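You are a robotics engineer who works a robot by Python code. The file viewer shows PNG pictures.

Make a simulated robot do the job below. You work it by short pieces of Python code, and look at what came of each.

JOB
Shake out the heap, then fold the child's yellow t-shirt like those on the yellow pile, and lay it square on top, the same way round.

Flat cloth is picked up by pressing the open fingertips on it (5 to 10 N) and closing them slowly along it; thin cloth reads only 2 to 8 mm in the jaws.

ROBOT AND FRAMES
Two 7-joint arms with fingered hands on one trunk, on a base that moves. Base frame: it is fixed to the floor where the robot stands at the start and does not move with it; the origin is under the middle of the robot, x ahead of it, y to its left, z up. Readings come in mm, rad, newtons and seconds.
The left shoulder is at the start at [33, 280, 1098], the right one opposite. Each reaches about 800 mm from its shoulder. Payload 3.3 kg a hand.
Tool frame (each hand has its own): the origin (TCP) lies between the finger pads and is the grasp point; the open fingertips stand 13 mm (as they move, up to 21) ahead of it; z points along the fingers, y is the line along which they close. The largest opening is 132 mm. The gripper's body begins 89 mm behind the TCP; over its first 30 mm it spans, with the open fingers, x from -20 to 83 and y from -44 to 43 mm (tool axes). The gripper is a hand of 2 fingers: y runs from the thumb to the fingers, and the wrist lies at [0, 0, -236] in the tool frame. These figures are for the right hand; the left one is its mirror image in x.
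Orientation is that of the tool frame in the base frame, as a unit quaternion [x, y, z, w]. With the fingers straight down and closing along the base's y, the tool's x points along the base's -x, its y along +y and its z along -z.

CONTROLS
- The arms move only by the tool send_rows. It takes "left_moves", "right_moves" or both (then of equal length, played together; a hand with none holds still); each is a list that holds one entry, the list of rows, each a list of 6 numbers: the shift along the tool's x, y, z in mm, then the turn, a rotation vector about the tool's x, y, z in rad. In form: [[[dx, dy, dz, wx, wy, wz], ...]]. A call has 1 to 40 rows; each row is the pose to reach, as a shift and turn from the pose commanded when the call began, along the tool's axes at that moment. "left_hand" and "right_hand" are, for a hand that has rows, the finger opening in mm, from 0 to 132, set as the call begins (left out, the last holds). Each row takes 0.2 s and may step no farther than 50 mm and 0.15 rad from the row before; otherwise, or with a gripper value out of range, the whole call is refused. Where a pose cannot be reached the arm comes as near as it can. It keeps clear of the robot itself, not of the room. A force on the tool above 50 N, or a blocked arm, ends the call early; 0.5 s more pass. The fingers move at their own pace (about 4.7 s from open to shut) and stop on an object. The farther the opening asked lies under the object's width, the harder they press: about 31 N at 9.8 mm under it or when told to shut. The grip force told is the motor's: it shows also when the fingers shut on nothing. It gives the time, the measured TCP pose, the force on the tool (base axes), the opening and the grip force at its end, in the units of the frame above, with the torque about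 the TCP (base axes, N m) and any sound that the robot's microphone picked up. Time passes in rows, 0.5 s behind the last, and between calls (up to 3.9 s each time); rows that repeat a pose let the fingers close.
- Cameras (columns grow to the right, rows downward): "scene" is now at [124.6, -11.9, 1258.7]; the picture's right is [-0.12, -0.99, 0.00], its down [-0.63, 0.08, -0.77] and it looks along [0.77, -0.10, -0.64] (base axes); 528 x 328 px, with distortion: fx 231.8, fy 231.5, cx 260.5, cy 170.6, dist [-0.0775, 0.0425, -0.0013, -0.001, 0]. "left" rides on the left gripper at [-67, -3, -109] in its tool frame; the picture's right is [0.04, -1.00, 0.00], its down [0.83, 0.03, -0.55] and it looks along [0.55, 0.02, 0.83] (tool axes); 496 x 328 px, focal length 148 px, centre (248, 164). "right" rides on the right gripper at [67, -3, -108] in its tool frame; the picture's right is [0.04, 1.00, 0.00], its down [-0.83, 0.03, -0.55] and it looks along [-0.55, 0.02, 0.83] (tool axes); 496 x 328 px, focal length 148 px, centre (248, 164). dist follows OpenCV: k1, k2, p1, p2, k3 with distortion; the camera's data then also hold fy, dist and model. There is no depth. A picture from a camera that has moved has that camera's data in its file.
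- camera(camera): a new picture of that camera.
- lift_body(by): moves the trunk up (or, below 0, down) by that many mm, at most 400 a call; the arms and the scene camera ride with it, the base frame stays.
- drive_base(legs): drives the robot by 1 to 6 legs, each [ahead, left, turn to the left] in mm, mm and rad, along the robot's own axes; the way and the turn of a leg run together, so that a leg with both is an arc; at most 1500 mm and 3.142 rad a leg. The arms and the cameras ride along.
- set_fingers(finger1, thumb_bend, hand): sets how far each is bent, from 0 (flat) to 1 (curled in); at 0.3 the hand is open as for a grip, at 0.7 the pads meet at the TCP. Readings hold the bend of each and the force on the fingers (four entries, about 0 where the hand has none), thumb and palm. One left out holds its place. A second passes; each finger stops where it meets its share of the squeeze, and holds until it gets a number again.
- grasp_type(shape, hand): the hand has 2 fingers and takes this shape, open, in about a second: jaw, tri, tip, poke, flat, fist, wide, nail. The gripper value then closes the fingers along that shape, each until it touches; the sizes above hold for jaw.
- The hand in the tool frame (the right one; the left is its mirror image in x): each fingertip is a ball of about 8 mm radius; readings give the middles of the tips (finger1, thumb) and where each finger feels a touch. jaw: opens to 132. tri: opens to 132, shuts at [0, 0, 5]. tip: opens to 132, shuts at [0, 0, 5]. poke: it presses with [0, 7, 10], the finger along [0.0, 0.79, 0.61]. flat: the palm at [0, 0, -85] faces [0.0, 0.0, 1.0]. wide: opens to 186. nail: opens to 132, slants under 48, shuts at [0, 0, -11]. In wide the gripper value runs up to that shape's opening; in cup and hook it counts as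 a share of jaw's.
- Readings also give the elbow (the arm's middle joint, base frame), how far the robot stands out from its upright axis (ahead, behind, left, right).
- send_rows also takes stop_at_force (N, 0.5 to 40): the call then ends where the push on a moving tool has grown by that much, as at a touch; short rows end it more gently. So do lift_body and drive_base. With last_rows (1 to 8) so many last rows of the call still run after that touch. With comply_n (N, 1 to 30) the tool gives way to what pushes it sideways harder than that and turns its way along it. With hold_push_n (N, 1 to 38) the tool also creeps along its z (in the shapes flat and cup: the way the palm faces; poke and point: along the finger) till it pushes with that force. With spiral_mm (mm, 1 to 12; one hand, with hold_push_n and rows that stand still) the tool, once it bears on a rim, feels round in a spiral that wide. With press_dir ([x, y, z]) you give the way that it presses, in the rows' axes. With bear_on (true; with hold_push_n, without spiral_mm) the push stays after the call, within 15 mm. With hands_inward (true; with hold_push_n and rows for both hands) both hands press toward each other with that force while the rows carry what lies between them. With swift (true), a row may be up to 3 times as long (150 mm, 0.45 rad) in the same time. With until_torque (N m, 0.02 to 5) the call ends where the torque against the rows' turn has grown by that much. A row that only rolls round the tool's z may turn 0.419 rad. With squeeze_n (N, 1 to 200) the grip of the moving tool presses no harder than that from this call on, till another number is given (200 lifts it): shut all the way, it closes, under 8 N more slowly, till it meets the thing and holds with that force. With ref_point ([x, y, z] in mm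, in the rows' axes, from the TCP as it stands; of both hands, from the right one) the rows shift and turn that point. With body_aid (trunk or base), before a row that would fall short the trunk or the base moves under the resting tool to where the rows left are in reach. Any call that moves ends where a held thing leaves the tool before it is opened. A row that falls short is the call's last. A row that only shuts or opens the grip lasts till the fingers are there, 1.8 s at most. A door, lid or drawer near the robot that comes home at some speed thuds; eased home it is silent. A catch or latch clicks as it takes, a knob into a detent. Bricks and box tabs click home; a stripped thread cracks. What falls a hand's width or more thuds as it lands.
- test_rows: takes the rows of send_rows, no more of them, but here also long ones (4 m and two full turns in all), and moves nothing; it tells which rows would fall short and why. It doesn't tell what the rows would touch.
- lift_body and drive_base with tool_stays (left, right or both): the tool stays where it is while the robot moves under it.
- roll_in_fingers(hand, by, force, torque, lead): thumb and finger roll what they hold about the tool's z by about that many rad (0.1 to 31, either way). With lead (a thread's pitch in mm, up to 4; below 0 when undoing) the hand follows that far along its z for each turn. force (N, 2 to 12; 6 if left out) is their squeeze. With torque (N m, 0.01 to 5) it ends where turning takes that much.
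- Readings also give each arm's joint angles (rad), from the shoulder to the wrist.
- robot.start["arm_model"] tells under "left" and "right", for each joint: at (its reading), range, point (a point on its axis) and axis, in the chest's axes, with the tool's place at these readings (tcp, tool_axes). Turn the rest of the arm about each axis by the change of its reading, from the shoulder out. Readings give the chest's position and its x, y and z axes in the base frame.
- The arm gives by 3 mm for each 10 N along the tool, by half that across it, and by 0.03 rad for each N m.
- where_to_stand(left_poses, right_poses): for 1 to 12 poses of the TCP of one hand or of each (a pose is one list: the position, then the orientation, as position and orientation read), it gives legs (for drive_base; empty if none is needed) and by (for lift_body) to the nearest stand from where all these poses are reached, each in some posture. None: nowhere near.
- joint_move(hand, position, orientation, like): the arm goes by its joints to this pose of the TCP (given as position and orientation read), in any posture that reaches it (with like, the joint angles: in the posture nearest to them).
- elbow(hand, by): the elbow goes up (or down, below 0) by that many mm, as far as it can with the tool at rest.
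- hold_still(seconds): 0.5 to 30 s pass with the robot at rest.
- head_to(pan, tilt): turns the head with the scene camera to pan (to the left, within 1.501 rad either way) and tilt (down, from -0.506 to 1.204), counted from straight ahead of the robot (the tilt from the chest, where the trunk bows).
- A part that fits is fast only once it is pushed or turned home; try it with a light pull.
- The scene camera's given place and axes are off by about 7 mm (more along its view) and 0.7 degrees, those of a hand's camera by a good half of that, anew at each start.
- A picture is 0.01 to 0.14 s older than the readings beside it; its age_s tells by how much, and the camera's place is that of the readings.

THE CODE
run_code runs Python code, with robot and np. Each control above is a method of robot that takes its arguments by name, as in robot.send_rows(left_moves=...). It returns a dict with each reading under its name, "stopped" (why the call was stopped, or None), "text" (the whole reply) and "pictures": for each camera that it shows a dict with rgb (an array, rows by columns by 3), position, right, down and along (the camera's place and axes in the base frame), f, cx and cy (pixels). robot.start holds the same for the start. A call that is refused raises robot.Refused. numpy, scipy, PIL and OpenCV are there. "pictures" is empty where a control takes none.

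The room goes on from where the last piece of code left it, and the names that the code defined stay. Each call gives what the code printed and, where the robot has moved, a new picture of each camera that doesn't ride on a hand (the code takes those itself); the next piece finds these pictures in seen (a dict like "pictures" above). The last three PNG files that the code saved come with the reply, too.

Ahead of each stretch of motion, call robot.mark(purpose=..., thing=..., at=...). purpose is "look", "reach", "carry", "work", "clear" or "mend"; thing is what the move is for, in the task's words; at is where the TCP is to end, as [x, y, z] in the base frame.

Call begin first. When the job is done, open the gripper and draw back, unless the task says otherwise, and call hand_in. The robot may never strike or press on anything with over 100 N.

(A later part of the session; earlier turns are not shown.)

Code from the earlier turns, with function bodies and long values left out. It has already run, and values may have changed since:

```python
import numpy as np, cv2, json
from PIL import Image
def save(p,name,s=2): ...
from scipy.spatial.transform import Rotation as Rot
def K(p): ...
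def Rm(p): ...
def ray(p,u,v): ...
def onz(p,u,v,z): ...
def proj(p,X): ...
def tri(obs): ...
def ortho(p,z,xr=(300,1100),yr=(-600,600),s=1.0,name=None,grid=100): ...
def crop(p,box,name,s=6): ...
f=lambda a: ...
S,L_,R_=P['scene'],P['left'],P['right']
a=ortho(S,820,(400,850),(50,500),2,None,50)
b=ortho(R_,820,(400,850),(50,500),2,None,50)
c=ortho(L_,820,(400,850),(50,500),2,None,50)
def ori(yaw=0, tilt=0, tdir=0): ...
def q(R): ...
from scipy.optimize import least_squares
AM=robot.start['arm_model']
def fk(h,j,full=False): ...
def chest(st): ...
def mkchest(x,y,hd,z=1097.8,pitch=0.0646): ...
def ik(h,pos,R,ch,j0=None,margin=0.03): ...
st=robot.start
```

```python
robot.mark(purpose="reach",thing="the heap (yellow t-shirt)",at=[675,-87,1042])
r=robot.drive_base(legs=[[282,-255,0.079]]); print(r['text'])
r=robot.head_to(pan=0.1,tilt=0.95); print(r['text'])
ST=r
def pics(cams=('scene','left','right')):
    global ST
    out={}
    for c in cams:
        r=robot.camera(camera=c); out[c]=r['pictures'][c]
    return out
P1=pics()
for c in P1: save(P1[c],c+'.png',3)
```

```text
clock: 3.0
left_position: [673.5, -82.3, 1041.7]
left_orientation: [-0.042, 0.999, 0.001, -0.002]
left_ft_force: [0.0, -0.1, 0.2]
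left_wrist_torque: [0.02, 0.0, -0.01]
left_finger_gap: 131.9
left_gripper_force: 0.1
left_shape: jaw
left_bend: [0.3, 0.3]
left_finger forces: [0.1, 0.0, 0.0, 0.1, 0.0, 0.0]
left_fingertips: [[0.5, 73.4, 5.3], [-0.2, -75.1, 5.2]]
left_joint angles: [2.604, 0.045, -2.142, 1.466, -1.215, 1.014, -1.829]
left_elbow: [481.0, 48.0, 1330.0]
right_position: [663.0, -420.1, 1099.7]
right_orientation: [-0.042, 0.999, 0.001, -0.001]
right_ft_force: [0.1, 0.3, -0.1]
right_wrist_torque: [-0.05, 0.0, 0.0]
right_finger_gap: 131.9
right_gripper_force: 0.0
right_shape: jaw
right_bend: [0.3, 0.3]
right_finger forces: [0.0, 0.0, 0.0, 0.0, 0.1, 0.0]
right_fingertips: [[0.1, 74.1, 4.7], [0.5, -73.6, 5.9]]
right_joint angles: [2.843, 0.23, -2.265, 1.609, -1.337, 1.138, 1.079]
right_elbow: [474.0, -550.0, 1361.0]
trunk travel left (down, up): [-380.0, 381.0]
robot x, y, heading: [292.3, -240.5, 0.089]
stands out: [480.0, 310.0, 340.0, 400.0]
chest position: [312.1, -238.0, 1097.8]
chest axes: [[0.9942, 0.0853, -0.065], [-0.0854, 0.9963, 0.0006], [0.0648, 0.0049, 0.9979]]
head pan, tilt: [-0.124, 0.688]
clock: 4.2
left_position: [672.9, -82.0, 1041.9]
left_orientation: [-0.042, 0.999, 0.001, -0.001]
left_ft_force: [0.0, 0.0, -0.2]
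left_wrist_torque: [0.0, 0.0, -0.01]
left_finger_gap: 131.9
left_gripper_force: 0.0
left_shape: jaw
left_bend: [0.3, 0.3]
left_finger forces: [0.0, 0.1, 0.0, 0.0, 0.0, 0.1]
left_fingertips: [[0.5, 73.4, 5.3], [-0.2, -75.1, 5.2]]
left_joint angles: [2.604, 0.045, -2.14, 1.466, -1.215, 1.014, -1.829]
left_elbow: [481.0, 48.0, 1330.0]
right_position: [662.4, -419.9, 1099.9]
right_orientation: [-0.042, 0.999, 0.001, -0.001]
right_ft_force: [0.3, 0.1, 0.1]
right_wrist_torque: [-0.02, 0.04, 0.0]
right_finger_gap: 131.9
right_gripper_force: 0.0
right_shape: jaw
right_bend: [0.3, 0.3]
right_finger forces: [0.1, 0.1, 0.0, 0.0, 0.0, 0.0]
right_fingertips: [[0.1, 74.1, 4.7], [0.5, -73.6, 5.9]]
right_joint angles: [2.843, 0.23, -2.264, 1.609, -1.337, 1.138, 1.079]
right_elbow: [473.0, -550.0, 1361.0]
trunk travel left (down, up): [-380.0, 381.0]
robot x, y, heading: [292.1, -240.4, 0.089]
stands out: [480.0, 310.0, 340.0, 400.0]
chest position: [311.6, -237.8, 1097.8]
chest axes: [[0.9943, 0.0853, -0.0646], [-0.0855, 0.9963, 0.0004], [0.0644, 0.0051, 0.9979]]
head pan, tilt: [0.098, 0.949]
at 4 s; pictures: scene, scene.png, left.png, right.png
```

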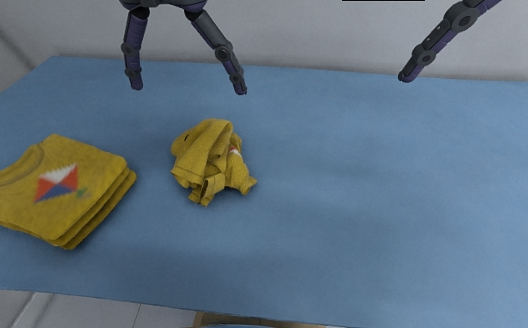

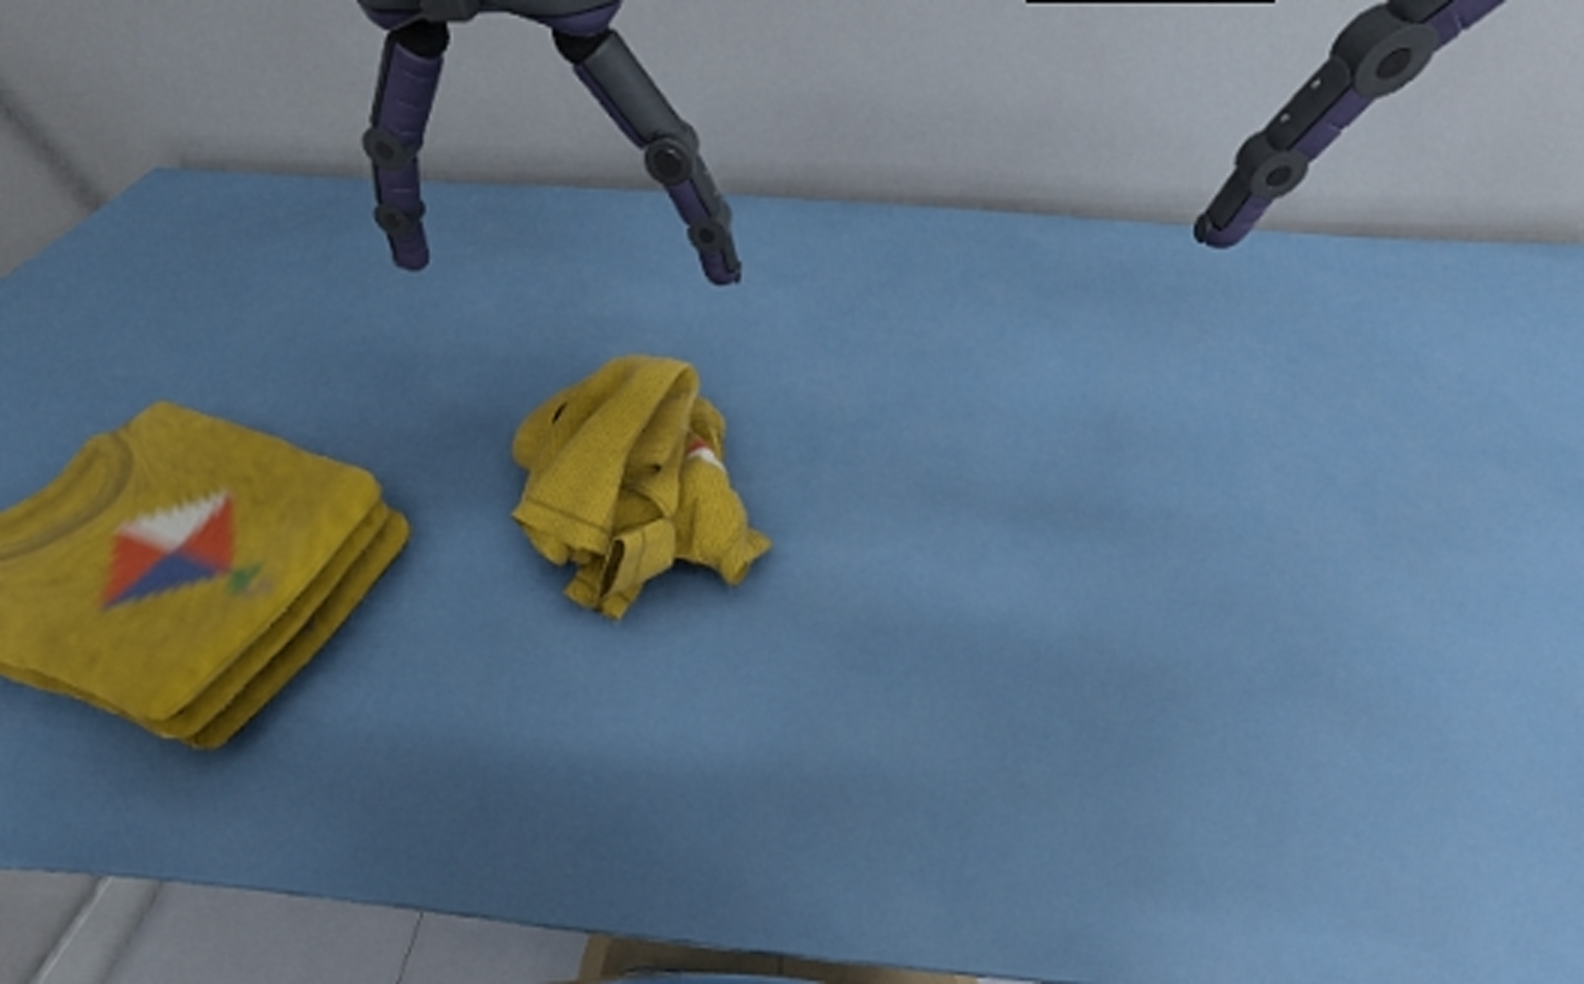

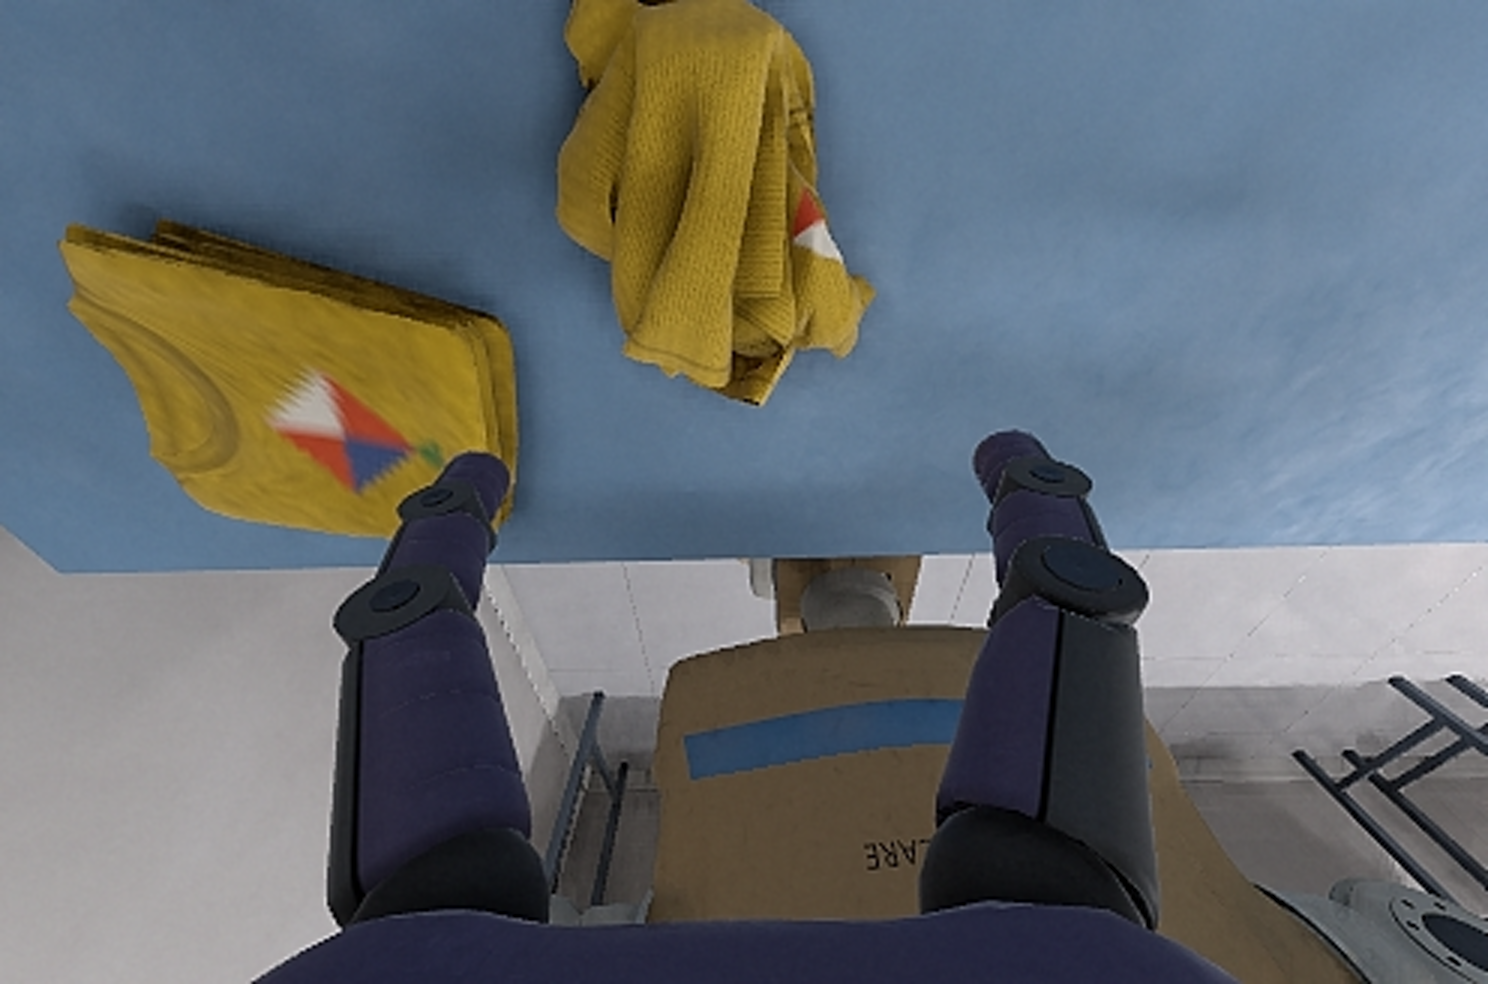

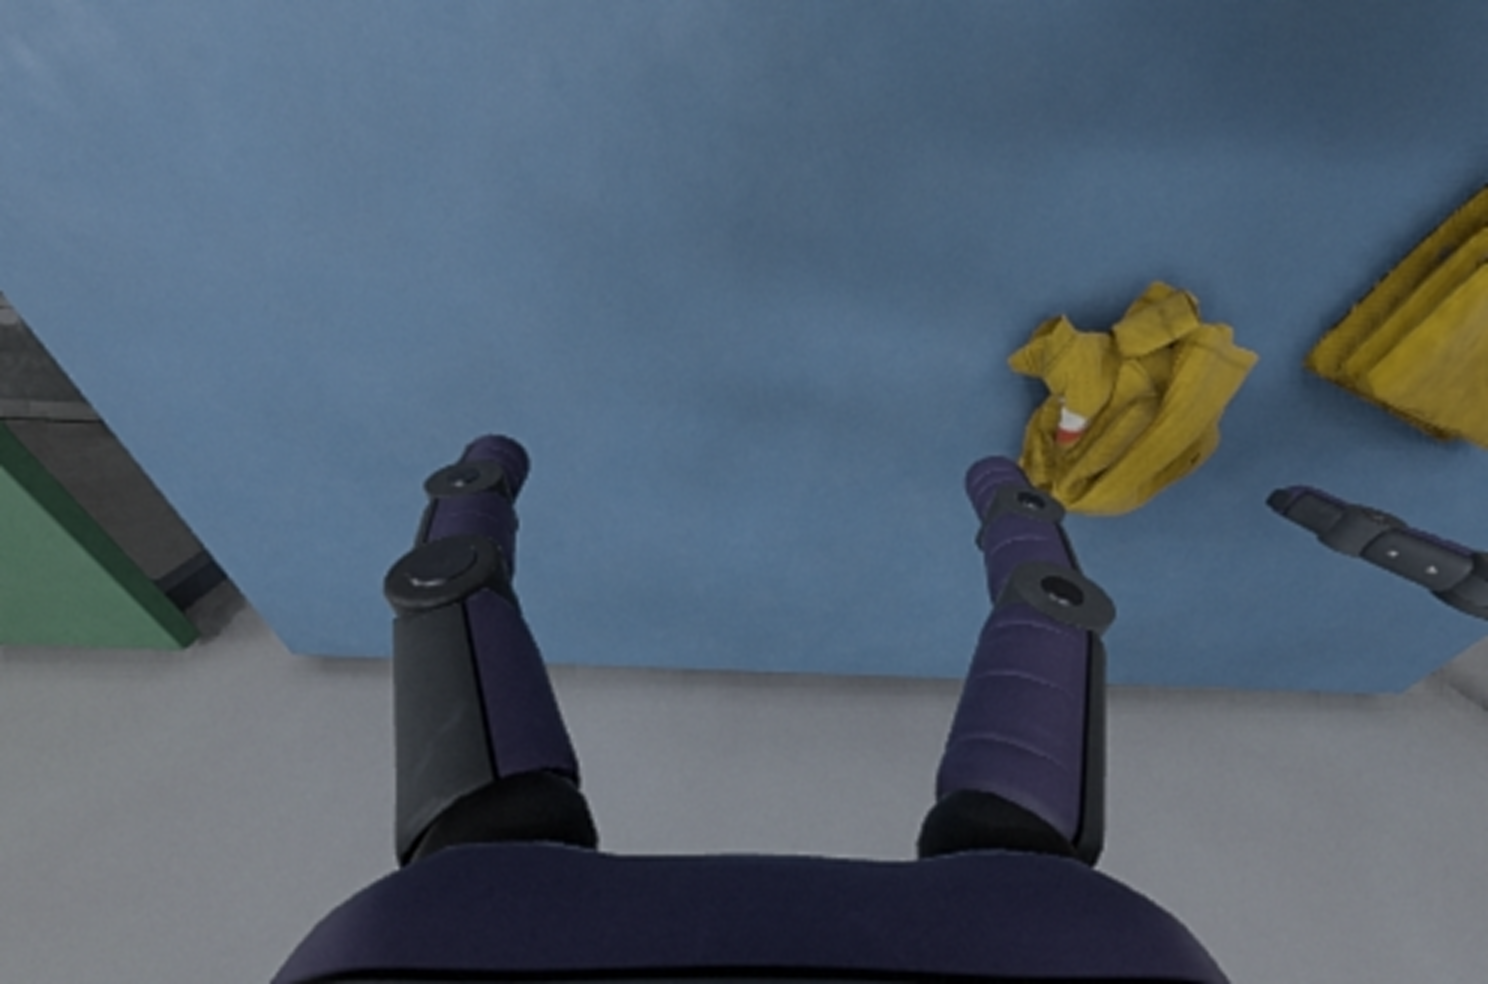

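```python
S1,L1,R1=P1['scene'],P1['left'],P1['right']
print({k:v for k,v in S1.items() if k!='rgb'})
def avg(c,n=6):
    ps=[robot.camera(camera=c)['pictures'][c] for i in range(n)]
    p=dict(ps[-1]); p['rgb']=np.mean([x['rgb'].astype(float) for x in ps],0).round().astype(np.uint8); return p
S1,L1,R1=avg('scene'),avg('left'),avg('right')
def crop(p,box,name=None,s=6,ticks=10,gain=1.25):
    u0,v0,u1,v1=box
    im=cv2.resize(p['rgb'][v0:v1,u0:u1],None,fx=s,fy=s,interpolation=cv2.INTER_LANCZOS4)
    im=np.clip(im.astype(float)*gain,0,255).astype(np.uint8)
    if ticks:
        for u in range((u0//ticks+1)*ticks,u1,ticks):
            c=int((u-u0+0.5)*s); cv2.line(im,(c,0),(c,8),(255,255,255),1); cv2.putText(im,str(u),(c-14,22),0,0.42,(255,255,255),1)
        for v in range((v0//ticks+1)*ticks,v1,ticks):
            c=int((v-v0+0.5)*s); cv2.line(im,(0,c),(8,c),(255,255,255),1); cv2.putText(im,str(v),(10,c+4),0,0.42,(255,255,255),1)
    if name: Image.fromarray(im).save(name)
    return im
crop(S1,(160,110,270,215),'a.png',10)
crop(L1,(175,0,305,145),'b.png',8)
crop(R1,(325,85,430,180),'c.png',10)
for n,o in dict(kiteTop=[(S1,f(113),f(533)),(L1,f(266),f(421)),(S,f(388),f(570)),(R_,f(1167),f(563))],
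  kitenear=[(S1,f(101),f(611)),(L1,f(358),f(495)),(S,f(418),f(610)),(R_,f(1165),f(522))],
  tipA=[(S1,f(772),f(543)),(L1,f(876),f(291)),(R1,f(1007),f(360))],
  tipB=[(S1,f(733),f(587)),(L1,f(846),f(357)),(R1,f(1063),f(316))],
  hemL=[(S1,f(512),f(516)),(L1,f(623),f(352)),(R1,f(1258),f(356))],
  near=[(S1,f(617),f(620)),(L1,f(760),f(406)),(R1,f(1157),f(281))],
  farleftcorner=[(S1,f(157),f(168)),(R1,f(1402),f(693)),(R_,f(1210),f(761))]).items(): print(n,tri(o))
```

```text
{'position': array([ 404.6, -222.2, 1236.4]), 'right': array([ 1.825e-01, -9.832e-01, -7.000e-04]), 'down': array([-0.8014, -0.1483, -0.5795]), 'along': array([ 0.5697,  0.1064, -0.815 ]), 'f': 231.8, 'cx': 260.5, 'cy': 170.6, 'fy': 231.5, 'dist': array([-0.0775,  0.0425, -0.0013, -0.001 ,  0.    ]), 'model': 'radial', 'age_s': 0.042}
kiteTop (array([584.4, 268.5, 849. ]), [14.8, 2.2, 3.9, 16.5])
kitenear (array([525.9, 224.1, 856.1]), [11.8, 2.1, 4.5, 14.2])
tipA (array([ 686.3, -170.9,  798.3]), [9.5, 6.8, 3.6])
tipB (array([ 640. , -152.3,  812.1]), [10.6, 8.7, 4.3])
hemL (array([646.5,   7.8, 839.7]), [8.4, 6.2, 4.3])
near (array([600.4, -86.8, 813.1]), [15.8, 11.0, 9.3])
farleftcorner (array([1106.4,  689.2,  797.4]), [21.4, 7.6, 14.0])
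at 4 s; pictures: a.png, b.png, c.png
```

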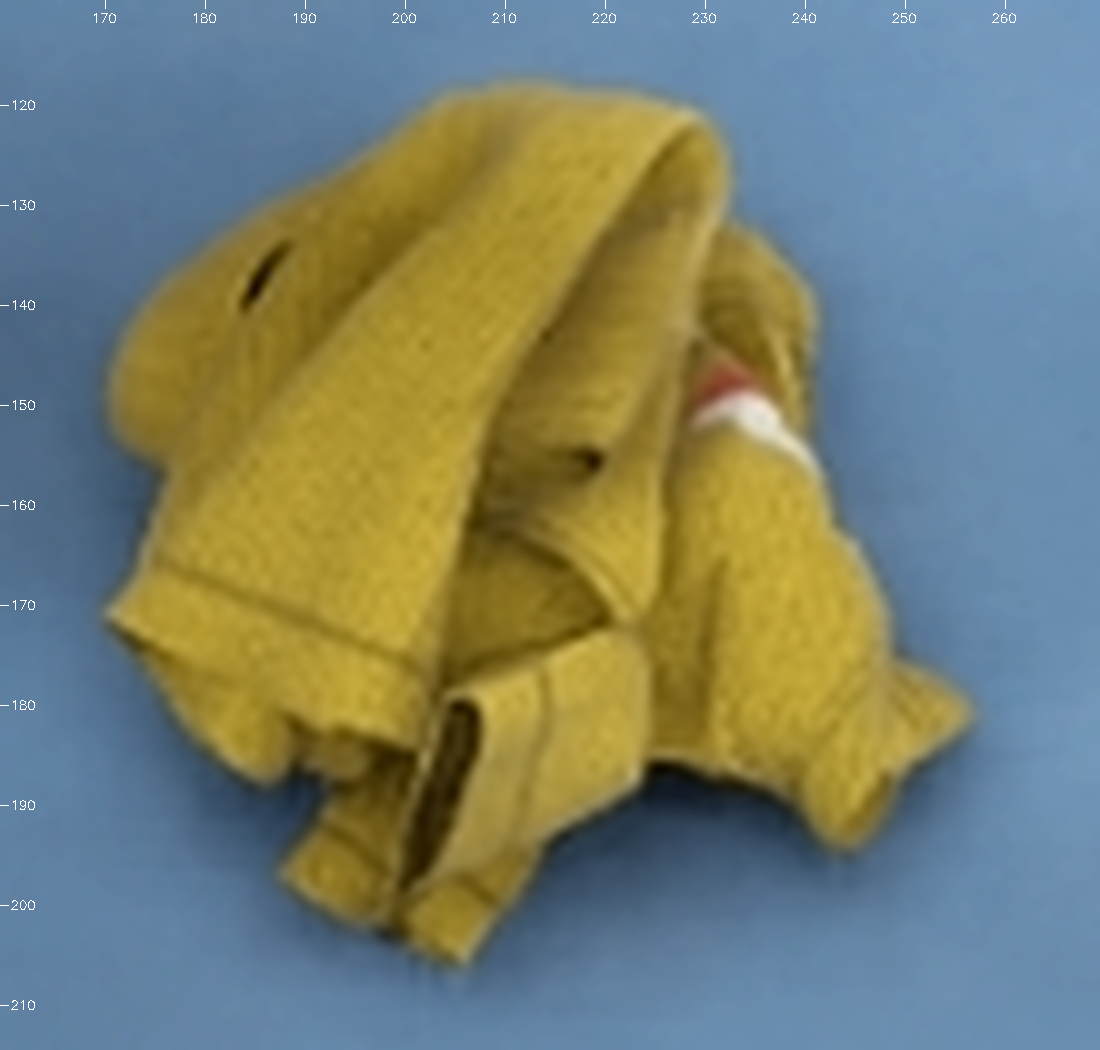

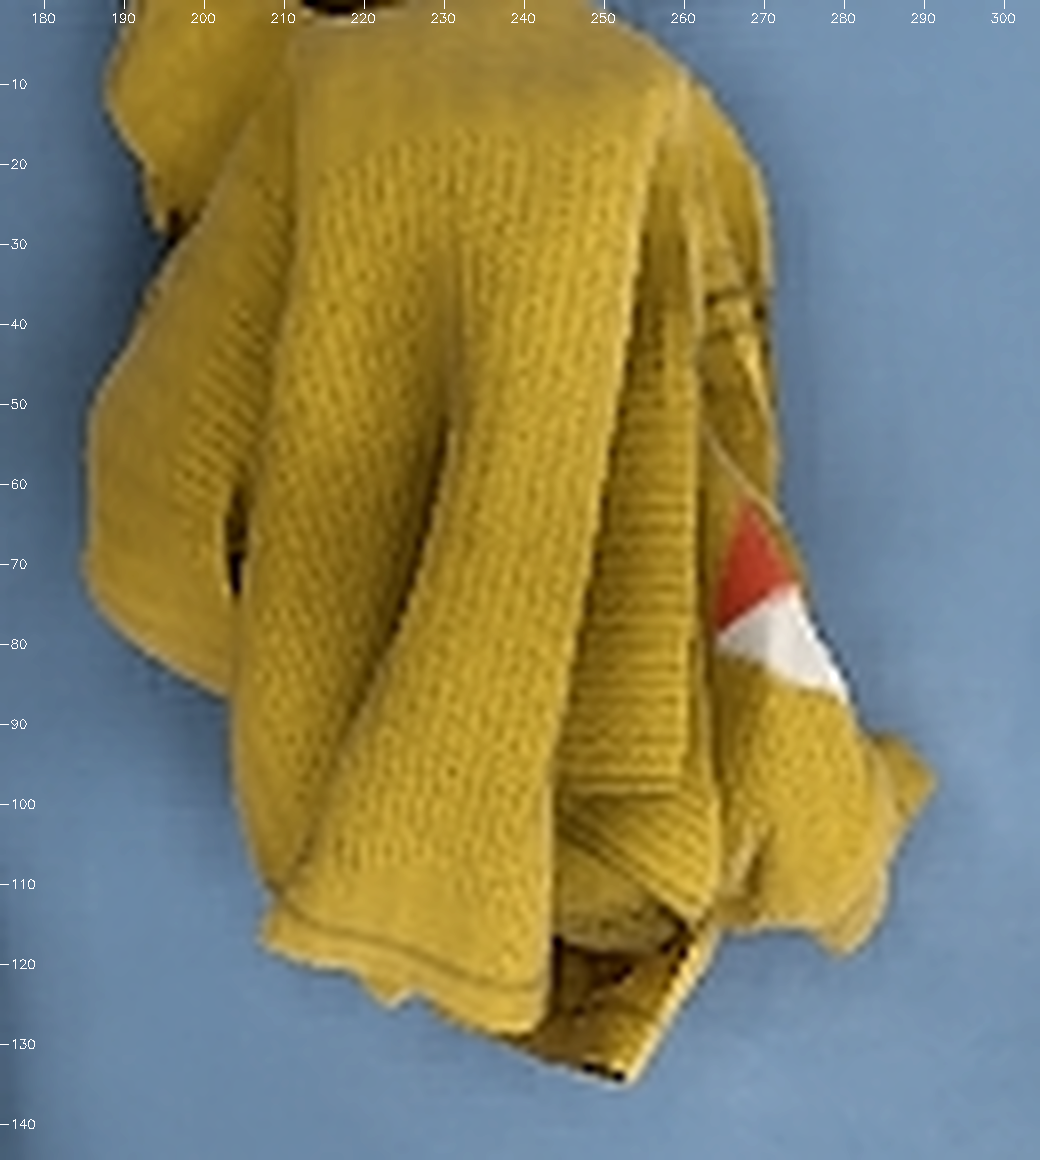

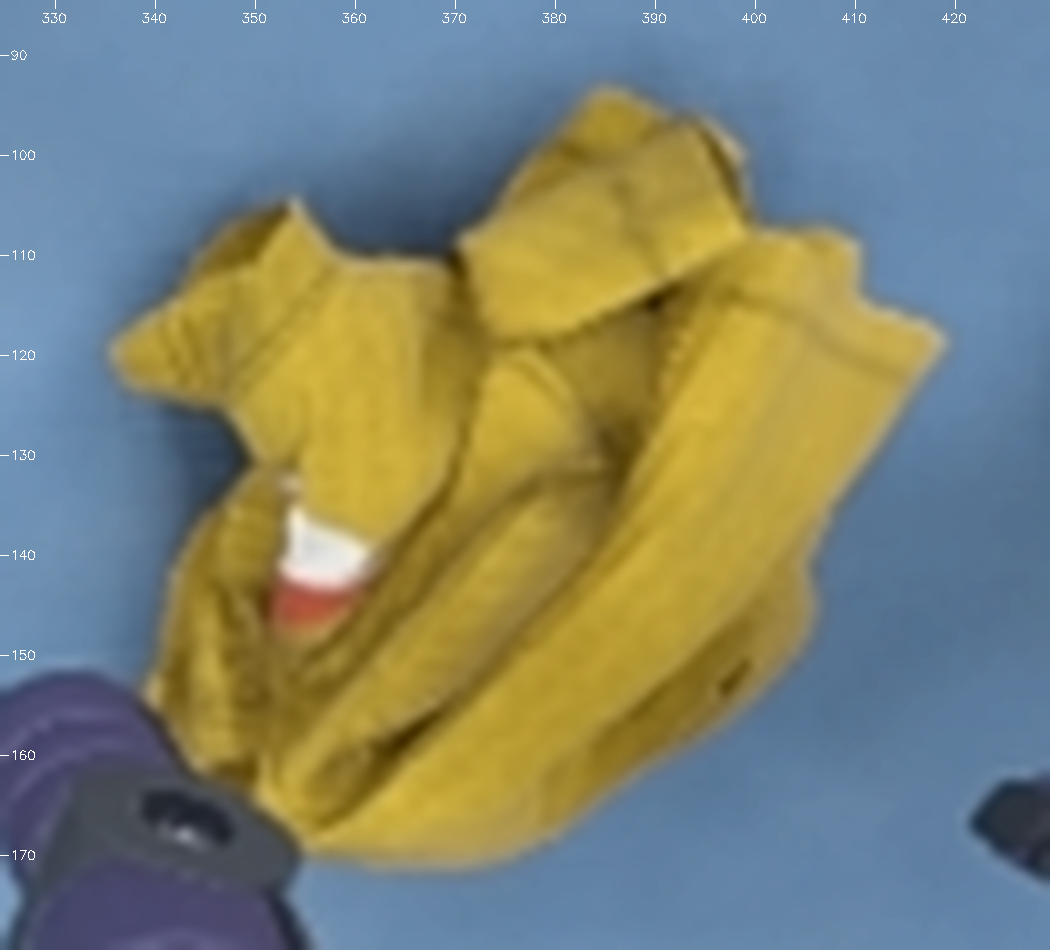

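```python
def mosaic(ims,name):
    H=max(i.shape[0] for i in ims)
    Image.fromarray(np.hstack([np.pad(i,((0,H-i.shape[0]),(0,4),(0,0))) for i in ims])).save(name)
mosaic([crop(S,(122,168,182,210),s=13,ticks=5),crop(R_,(352,165,400,202),s=14,ticks=5)],'a.png')
mosaic([crop(S1,(28,155,92,210),s=12,ticks=5),crop(L1,(84,116,150,170),s=12,ticks=5)],'b.png')
mosaic([crop(S,(212,128,292,192),s=10,ticks=5),crop(R_,(250,174,312,232),s=11,ticks=5)],'c.png')
```

```text
at 4 s; pictures: a.png, b.png, c.png
```

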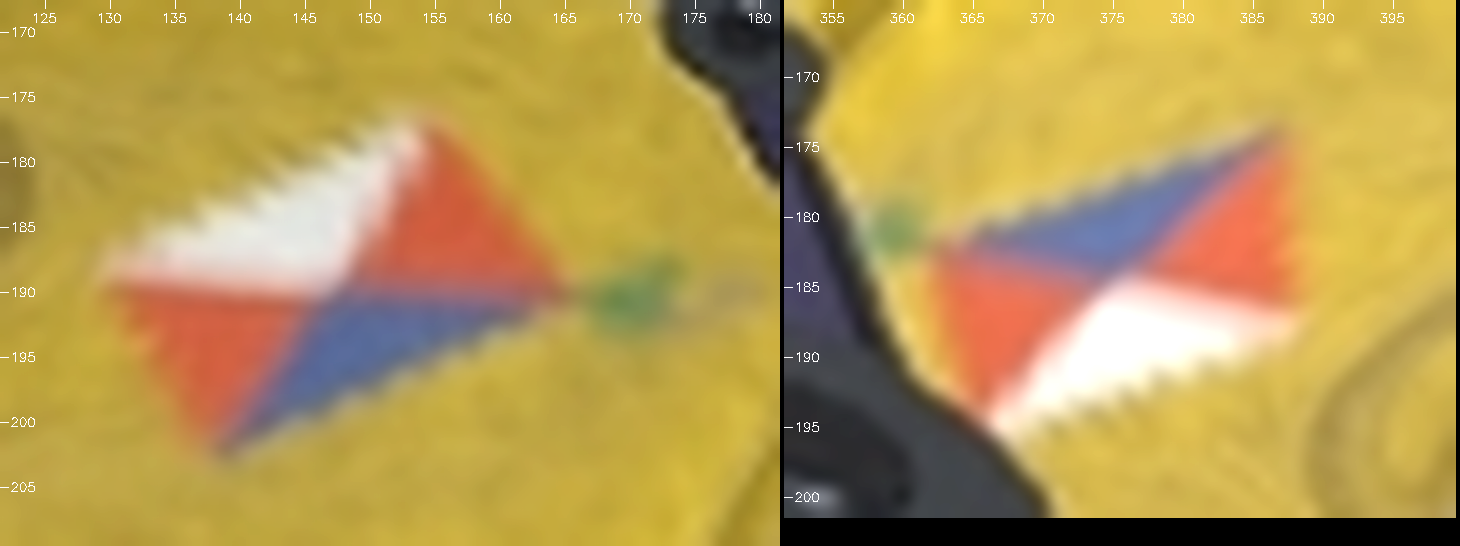

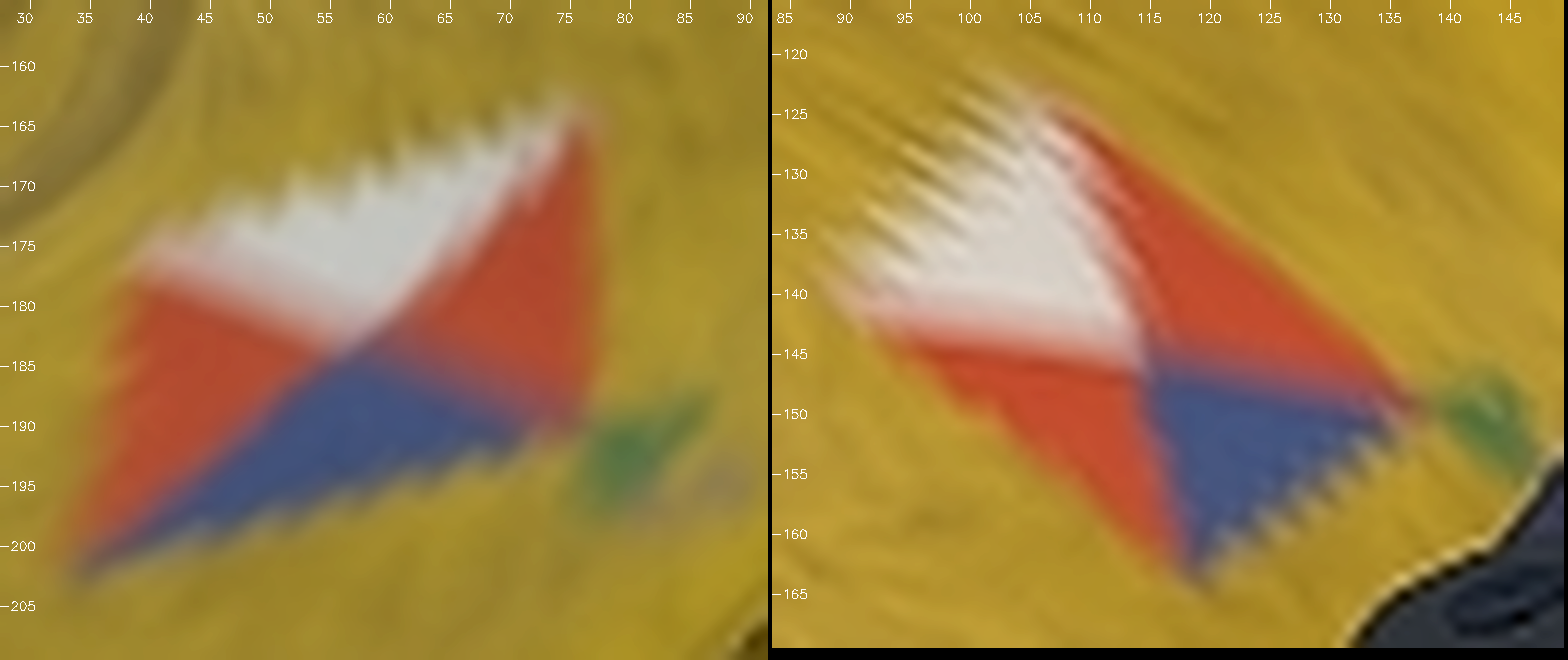

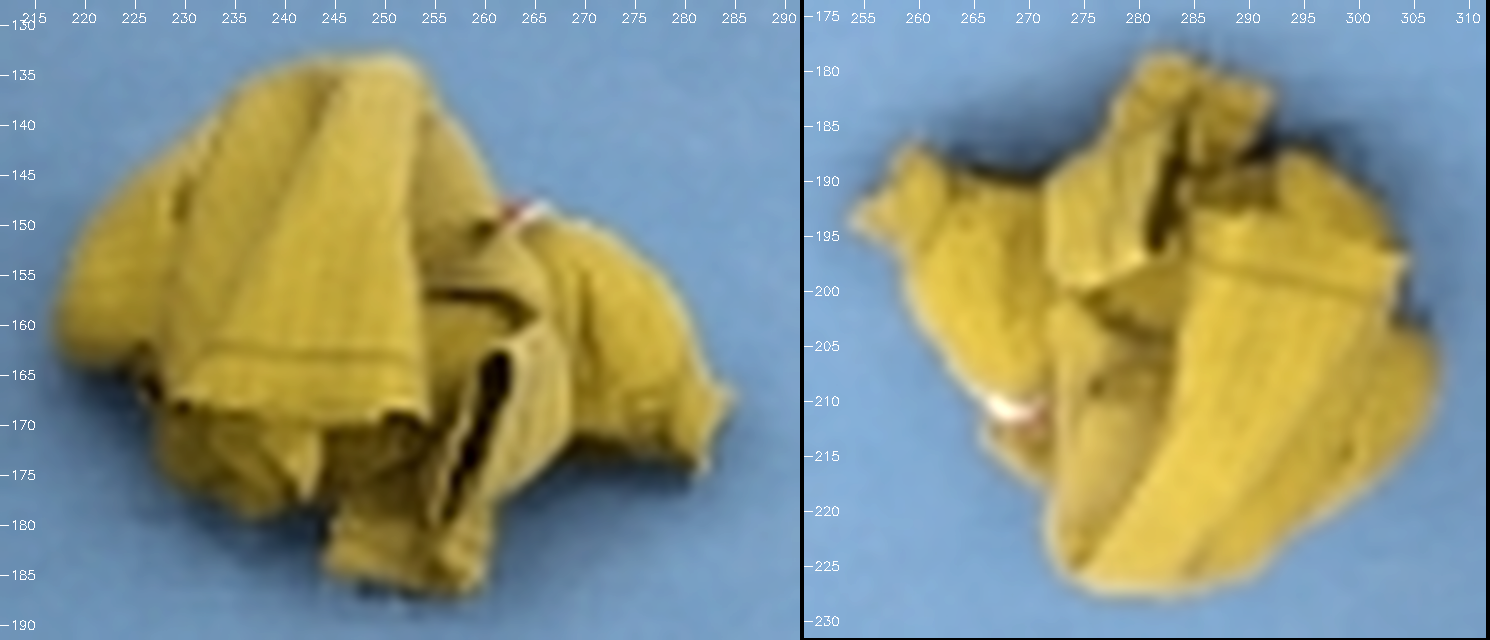

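```python
V=dict(S=(S,'scene',0),L=(L_,'left',0),R=(R_,'right',0),S1=(S1,'scene',1),L1=(L1,'left',1),R1=(R1,'right',1))
OBS=dict(
 kc=dict(S=(146.8,189.8),R=(375.2,184.5),S1=(57.5,183.5),L1=(114.6,146)),
 kt=dict(S=(129,188.8),R=(388.7,187.5),S1=(38,176),L1=(88.5,140)),
 kn=dict(S=(138,203.2),R=(388,173.3),S1=(33,203),L1=(118.8,164.7)),
 kf=dict(S=(154.5,176),S1=(76.5,162.5),L1=(105,122.5)),
 kb=dict(S=(166,190.3),R=(361.5,182),S1=(76,190.5),L1=(138,149.5)),
 gr=dict(S=(169.8,190.6),R=(359.5,181),S1=(79.5,192.3),L1=(143,151)),
 tA=dict(S=(285,167.5),R=(253.5,193.3),S1=(257,181),L1=(291.7,97),R1=(335.2,119.7)),
 tB=dict(S=(281.8,175),R=(259.5,186.3),S1=(244.7,195),R1=(354,104.3)),
 hL=dict(S=(228,167.5),R=(304.5,197),S1=(170,171),L1=(207,117.3),R1=(419.3,118.7)),
 nr=dict(S=(258.7,187.2),R=(281.7,178.3),S1=(205.7,206.3),R1=(385.3,93)),
 ap=dict(S=(265,159.5),R=(274,200.3),S1=(221.5,172),L1=(262,114.5),R1=(375.5,119)),
 wr=dict(S1=(231.5,149.3),L1=(269.5,75),R1=(356.5,143.2)),
)
def edgepts(p,a,b,n=12,w=5):
    im=cv2.GaussianBlur(p['rgb'].astype(float),(0,0),0.7); bl=im[...,2]-im[...,0]
    from scipy.ndimage import map_coordinates
    a=np.array(a,float);b=np.array(b,float);d=(b-a)/np.linalg.norm(b-a);nn=np.array([-d[1],d[0]]);out=[]
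    for t in np.linspace(0,1,n):
        c=a+(b-a)*t; ss=np.arange(-w,w,0.1); pts=c+ss[:,None]*nn
        g=map_coordinates(bl,[pts[:,1],pts[:,0]],order=1,mode='nearest'); k=np.argmax(np.abs(cv2.GaussianBlur(np.gradient(g)[:,None],(0,0),5)[:,0]))
        out.append(pts[k])
    return np.array(out)
F=lambda *a:tuple(f(x) for x in a)
ED=[('S','far',F(470,349),F(1100,292)),('S','right',F(1400,372),F(1570,452)),('S','left',F(10,566),F(160,418)),
('S1','far',F(200,170),F(340,177)),('S1','far',F(780,198),F(1170,220)),('S1','far',F(1300,228),F(1570,242)),('S1','left',F(10,272),F(140,180)),('S1','near',F(20,869),F(560,927)),
('L','near',F(120,350),F(1460,188)),('L','left',F(10,270),F(85,345)),
('L1','near',F(80,572),F(350,567)),('L1','near',F(520,562),F(960,553)),('L1','near',F(1130,550),F(1470,542)),('L1','left',F(8,534),F(55,568)),
('R','far',F(620,768),F(920,765)),('R','far',F(315,771),F(385,770)),('R','right',F(20,540),F(280,750)),('R','left',F(1230,745),F(1380,612)),
('R1','far',F(310,654),F(380,657)),('R1','far',F(580,664),F(930,678)),('R1','far',F(1130,685),F(1390,693)),('R1','right',F(10,305),F(280,640)),('R1','left',F(1415,685),F(1475,645))]
EP=[(v,e,edgepts(V[v][0],a,b,6,3)) for v,e,a,b in ED]
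def corr(p,c):
    R=Rm(p); out=dict(p); out['position']=np.array(p['position'])+R.T@c[:3]
    R2=Rot.from_rotvec(c[3:6]).as_matrix()@R; out['right'],out['down'],out['along']=R2; return out
names=list(OBS); X0=np.array([tri([(V[v][0],)+o for v,o in OBS[n].items()])[0] for n in names])
def views(x):
    C=dict(scene=x[0:6],left=x[6:12],right=x[12:18]); out={}
    for v,(p,c,k) in V.items():
        pp=corr(p,C[c])
        if k:
            Rz=Rot.from_rotvec([0,0,x[20]]).as_matrix(); o=np.array([292,-240,0.])
            pp['position']=Rz@(pp['position']-o)+o+[x[18],x[19],0]
            for a in('right','down','along'): pp[a]=Rz@pp[a]
        out[v]=pp
    return out
def resid(x,sb=3):
    W=views(x); z,th,d0,d1,e0,e1=x[21:27]; X=x[27:].reshape(-1,3); r=[]
    for i,n in enumerate(names):
        for v,o in OBS[n].items(): r+=list((proj(W[v],X[i])[0]-o)/0.7)
    u=np.array([np.cos(th),np.sin(th),0]);w=np.array([-np.sin(th),np.cos(th),0])
    for v,e,pts in EP:
        A,D=dict(near=(u*d0,w),far=(u*d1,w),left=(w*e0,u),right=(w*e1,u))[e]; A=A+[0,0,z]
        nn=np.cross(A-W[v]['position'],D); nn/=np.linalg.norm(nn)
        r+=[nn@ray(W[v],*pt)*W[v]['f']/1.2 for pt in pts]
    r+=list(x[0:3]/5)+list(x[3:6]/0.008)+list(x[6:9]/3)+list(x[9:12]/0.005)+list(x[12:15]/3)+list(x[15:18]/0.005)+[x[18]/sb,x[19]/sb,x[20]/(sb*0.0015)]
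    return np.array(r)
for sb in (1.5,15):
    x0=np.r_[np.zeros(21),790,0.085,425,1200,620,-1050,X0.ravel()]
    s=least_squares(resid,x0,args=(sb,),loss='soft_l1',x_scale='jac',max_nfev=40); x=s.x
    np.set_printoptions(suppress=True,precision=4,linewidth=160)
    print(sb,'cost',s.cost,len(s.fun));print(x[:18].reshape(3,6),x[18:21],x[21:27]);print({n:v.round().tolist() for n,v in zip(names,x[27:].reshape(-1,3))})
    if sb==1.5: xa=x
    else: xb=x
```

```text
1.5 cost 20.543656326467456 257
[[ 6.7218 -1.301   8.6021 -0.0119 -0.0146 -0.0098]
 [-0.3323 -0.7143  2.6543  0.0005 -0.0044  0.0004]
 [ 1.6176  1.6311 -3.0597  0.0015 -0.0007  0.0016]] [-0.2301 -0.5473 -0.0001] [  801.1003     0.0719   416.9794  1158.7567   599.1105 -1107.1279]
{'kc': [580.0, 201.0, 858.0], 'kt': [590.0, 251.0, 858.0], 'kn': [533.0, 211.0, 862.0], 'kf': [632.0, 195.0, 861.0], 'kb': [572.0, 155.0, 858.0], 'gr': [569.0, 145.0, 859.0], 'tA': [687.0, -177.0, 807.0], 'tB': [641.0, -157.0, 818.0], 'hL': [649.0, -4.0, 854.0], 'nr': [608.0, -83.0, 808.0], 'ap': [662.0, -111.0, 860.0], 'wr': [727.0, -118.0, 855.0]}
15 cost 20.3984371304574 257
[[ 6.4597 -1.3129  8.2275 -0.0119 -0.0153 -0.0106]
 [-0.4686 -1.0361  2.3302  0.0002 -0.0039 -0.0003]
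 [ 1.3035  1.6569 -3.094   0.0016 -0.0004  0.0011]] [ 0.0869 -1.3294  0.0004] [  800.4951     0.0714   417.2641  1160.4355   600.4238 -1108.6259]
{'kc': [581.0, 202.0, 858.0], 'kt': [591.0, 251.0, 858.0], 'kn': [533.0, 211.0, 862.0], 'kf': [633.0, 195.0, 860.0], 'kb': [573.0, 155.0, 858.0], 'gr': [570.0, 145.0, 858.0], 'tA': [687.0, -177.0, 806.0], 'tB': [642.0, -158.0, 817.0], 'hL': [650.0, -4.0, 853.0], 'nr': [608.0, -84.0, 807.0], 'ap': [663.0, -111.0, 859.0], 'wr': [728.0, -118.0, 855.0]}
at 4 s; pictures: none, as the robot has not moved
```

```python
CAL=dict(scene=xa[0:6],left=xa[6:12],right=xa[12:18]); ZT=801.; TH=0.072
def cam(c,n=4): return corr(avg(c,n),CAL[c])
W=views(xa)
def T(**o): return tri([(W[v],)+p for v,p in o.items()])
print('hR',T(S=(254,169.5),R=(285,192.5),S1=(202,184.5),L1=(241,128.5),R1=(400,107.5)))
print('hem line R',T(S=(253,163),R=(284.5,197.5),S1=(203,176.5),L1=(243,123),R1=(395,113)))
print('slit top',T(S=(261.5,162.5),R=(281.5,196.5),S1=(206,179),R1=(399,107.5)))
print('slit bot',T(S=(255.5,180),R=(284,184),S1=(200,199),R1=(393,95.5),L1=(253,134.5)))
print('loop',T(S1=(229,121),L1=(258,9),R1=(355,168)))
print('lower hem tip',T(S=(242,177.5),S1=(186,188)))
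print('fold in loop',T(S1=(219,156),L1=(259,98),R1=(384,131)))
def tips(st,h):
    R=Rot.from_quat(st[h+'_orientation']).as_matrix(); return np.array(st[h+'_position'])+np.array(st[h+'_fingertips'])@R.T
p=dict(W['S1']); im=crop(p,(100,20,440,120),s=4,ticks=0)
for h in('left','right'):
    for X in tips(ST,h):
        u,v=proj(p,X)[0]; rr=8*232/np.linalg.norm(X-p['position'])
        cv2.circle(im,(int((u-100+.5)*4),int((v-20+.5)*4)),int(rr*4),(0,255,0),1)
Image.fromarray(im).save('a.png')
mosaic([ortho(W[v],855,(580,830),(-200,50),2.4,None,50) for v in('S1','L1','R1')],'b.png')
```

```text
hR (array([630.3, -74.3, 854.7]), [1.4, 2.1, 4.6, 3.0, 3.4])
hem line R (array([644.7, -76.2, 862. ]), [4.5, 1.5, 2.0, 1.1, 3.3])
slit top (array([628.7, -93. , 876.7]), [1.0, 1.1, 1.6, 0.5])
slit bot (array([609.1, -83. , 835.4]), [8.7, 3.3, 4.8, 1.6, 15.1])
loop (array([801.7, -90.9, 864.2]), [1.3, 1.1, 2.0])
lower hem tip (array([631.7, -38.7, 827.5]), [0.2, 0.2])
fold in loop (array([687.1, -99.5, 878.7]), [1.7, 6.7, 6.8])
at 4 s; pictures: a.png, b.png
```

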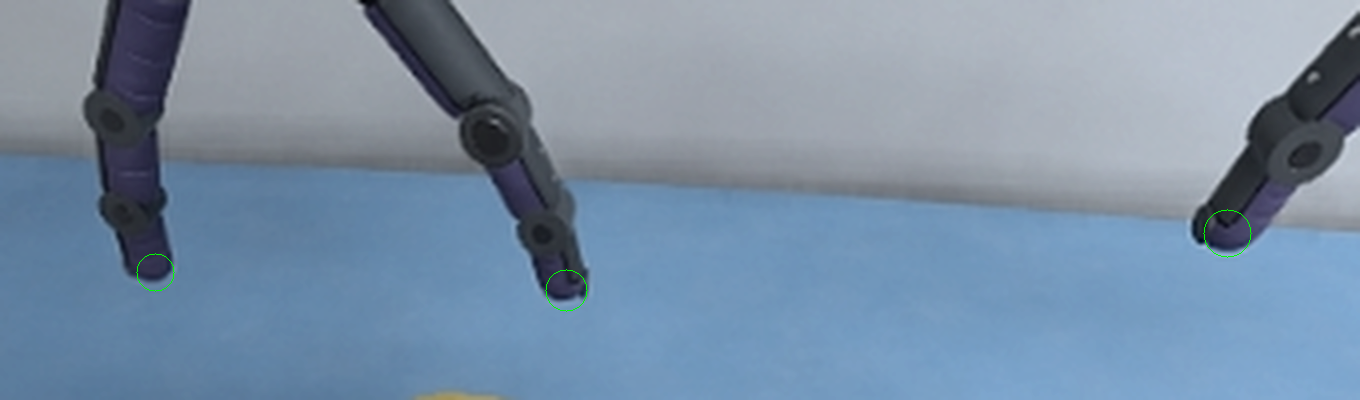

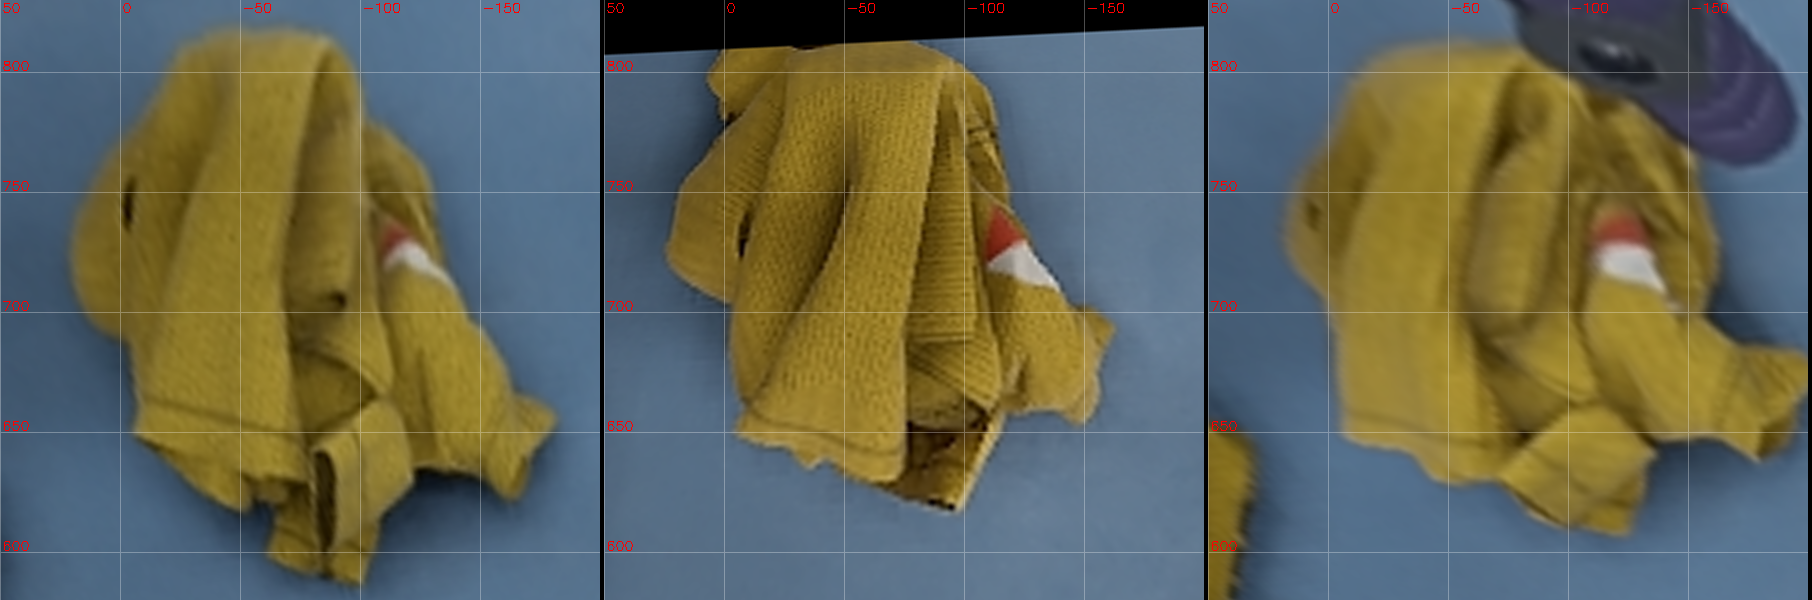

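```python
from scipy.interpolate import PchipInterpolator
from scipy.spatial.transform import RotationSpline, Slerp
def pose(h,st=None):
    st=st or ST
    return np.array(st[h+'_position'],float),Rot.from_quat(st[h+'_orientation']).as_matrix()
def brief(r):
    s='t=%.1f stopped=%s base=%s chestz=%.0f'%(r['clock'],r['stopped'],r['robot x, y, heading'],r['chest position'][2])
    for h in('left','right'):
        s+='\n %s p=%s F=%s gap=%s grip=%s j=%s'%(h,r[h+'_position'],r[h+'_ft_force'],r[h+'_finger_gap'],r[h+'_gripper_force'],np.round(r[h+'_joint angles'],2).tolist())
    extra=[l for l in r['text'].split('\n') if not l.startswith(('left_','right_','clock','trunk travel','robot x','stands out','chest ','head pan'))]
    print(s,*extra,sep='\n ')
def upd(r,quiet=False):
    global ST
    ST=r
    if not quiet: brief(r)
    return r
def plan(wp,step=40,rstep=0.12,ease=True,n=None):
    # wp: {hand:[(pos,R or None),...]} equal lengths -> {hand:[(p,R)]}
    D={}
    for h,l in wp.items():
        p0,R0=pose(h); ps=[p0];Rs=[R0]
        for p,R in l: ps.append(ps[-1] if p is None else np.array(p,float)); Rs.append(Rs[-1] if R is None else R)
        D[h]=(np.array(ps),Rot.from_matrix(Rs))
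    m=len(ps); d=np.zeros(m-1)
    for ps,Rs in D.values():
        d=np.maximum(d,np.maximum(np.linalg.norm(np.diff(ps,axis=0),axis=1)/step,(Rs[1:]*Rs[:-1].inv()).magnitude()/rstep))
    d=np.maximum(d,0.05); t=np.r_[0,np.cumsum(d)]; tt=np.linspace(0,t[-1],400); c=np.zeros(399); FN={}
    for h,(ps,Rs) in D.items():
        fp=PchipInterpolator(t,ps) if m>2 else (lambda x,ps=ps:ps[0]+np.outer(np.array(x)/t[-1],ps[1]-ps[0])); fr=Slerp(t,Rs); FN[h]=(fp,fr)
        RR=fr(tt); c=np.maximum(c,np.maximum(np.linalg.norm(np.diff(fp(tt),axis=0),axis=1)/step,(RR[1:]*RR[:-1].inv()).magnitude()/rstep))
    s=np.r_[0,np.cumsum(c+1e-9)]; N=n or int(np.ceil(s[-1]))+(1 if ease else 0)
    w=np.ones(N)
    if ease and N>2: w[0]=w[-1]=0.5
    ss=np.cumsum(w)/w.sum()*s[-1]; ts=np.clip(np.interp(ss,s,tt),0,t[-1])
    return {h:list(zip(fp(ts),fr(ts).as_matrix())) for h,(fp,fr) in FN.items()}
def torows(h,seq):
    p0,R0=pose(h); out=[]; prev=np.zeros(3)
    for p,R in seq:
        rv=Rot.from_matrix(R0.T@R).as_rotvec(); a=np.linalg.norm(rv)
        if a>1e-6:
            alt=rv*(1-2*np.pi/a)
            if np.linalg.norm(alt-prev)<np.linalg.norm(rv-prev): rv=alt
        prev=rv; out.append(np.r_[R0.T@(p-p0),rv].round(4).tolist())
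    return out
def test(seq):
    kw={h+'_moves':[torows(h,s)] for h,s in seq.items()}
    r=robot.test_rows(**kw); print('TEST n=%d:'%len(list(seq.values())[0]),r['text']); return r
def send(seq,lh=None,rh=None,hold=0,quiet=False,**kw):
    for h,s in seq.items(): kw[h+'_moves']=[torows(h,list(s)+[s[-1]]*hold)]
    if lh is not None: kw['left_hand']=lh
    if rh is not None: kw['right_hand']=rh
    return upd(robot.send_rows(**kw),quiet)
def go(l=None,r=None,lh=None,rh=None,step=40,rstep=0.12,dry=False,ease=True,n=None,**kw):
    wp={h:v for h,v in(('left',l),('right',r)) if v is not None}
    seq=plan(wp,step,rstep,ease,n)
    return test(seq) if dry else send(seq,lh,rh,**kw)
def mark(p,t,at): robot.mark(purpose=p,thing=t,at=[float(a) for a in at])
G1=np.array([655,-64,857.]); RG=ori(0.05,0.3,np.pi/2)
pre=G1-RG[:,2]*75
go(l=[(pre,RG)],dry=True); go(l=[(pre,RG),(G1,RG)],dry=True)
```

```text
TEST n=4: every row is in reach
left fingertips at the last pose, as now bent (base frame): [[650.0, -14.0, 947.0], [658.0, -156.0, 903.0]]
TEST n=6: every row is in reach
left fingertips at the last pose, as now bent (base frame): [[650.0, 8.0, 875.0], [658.0, -134.0, 831.0]]
at 4 s; pictures: scene
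```

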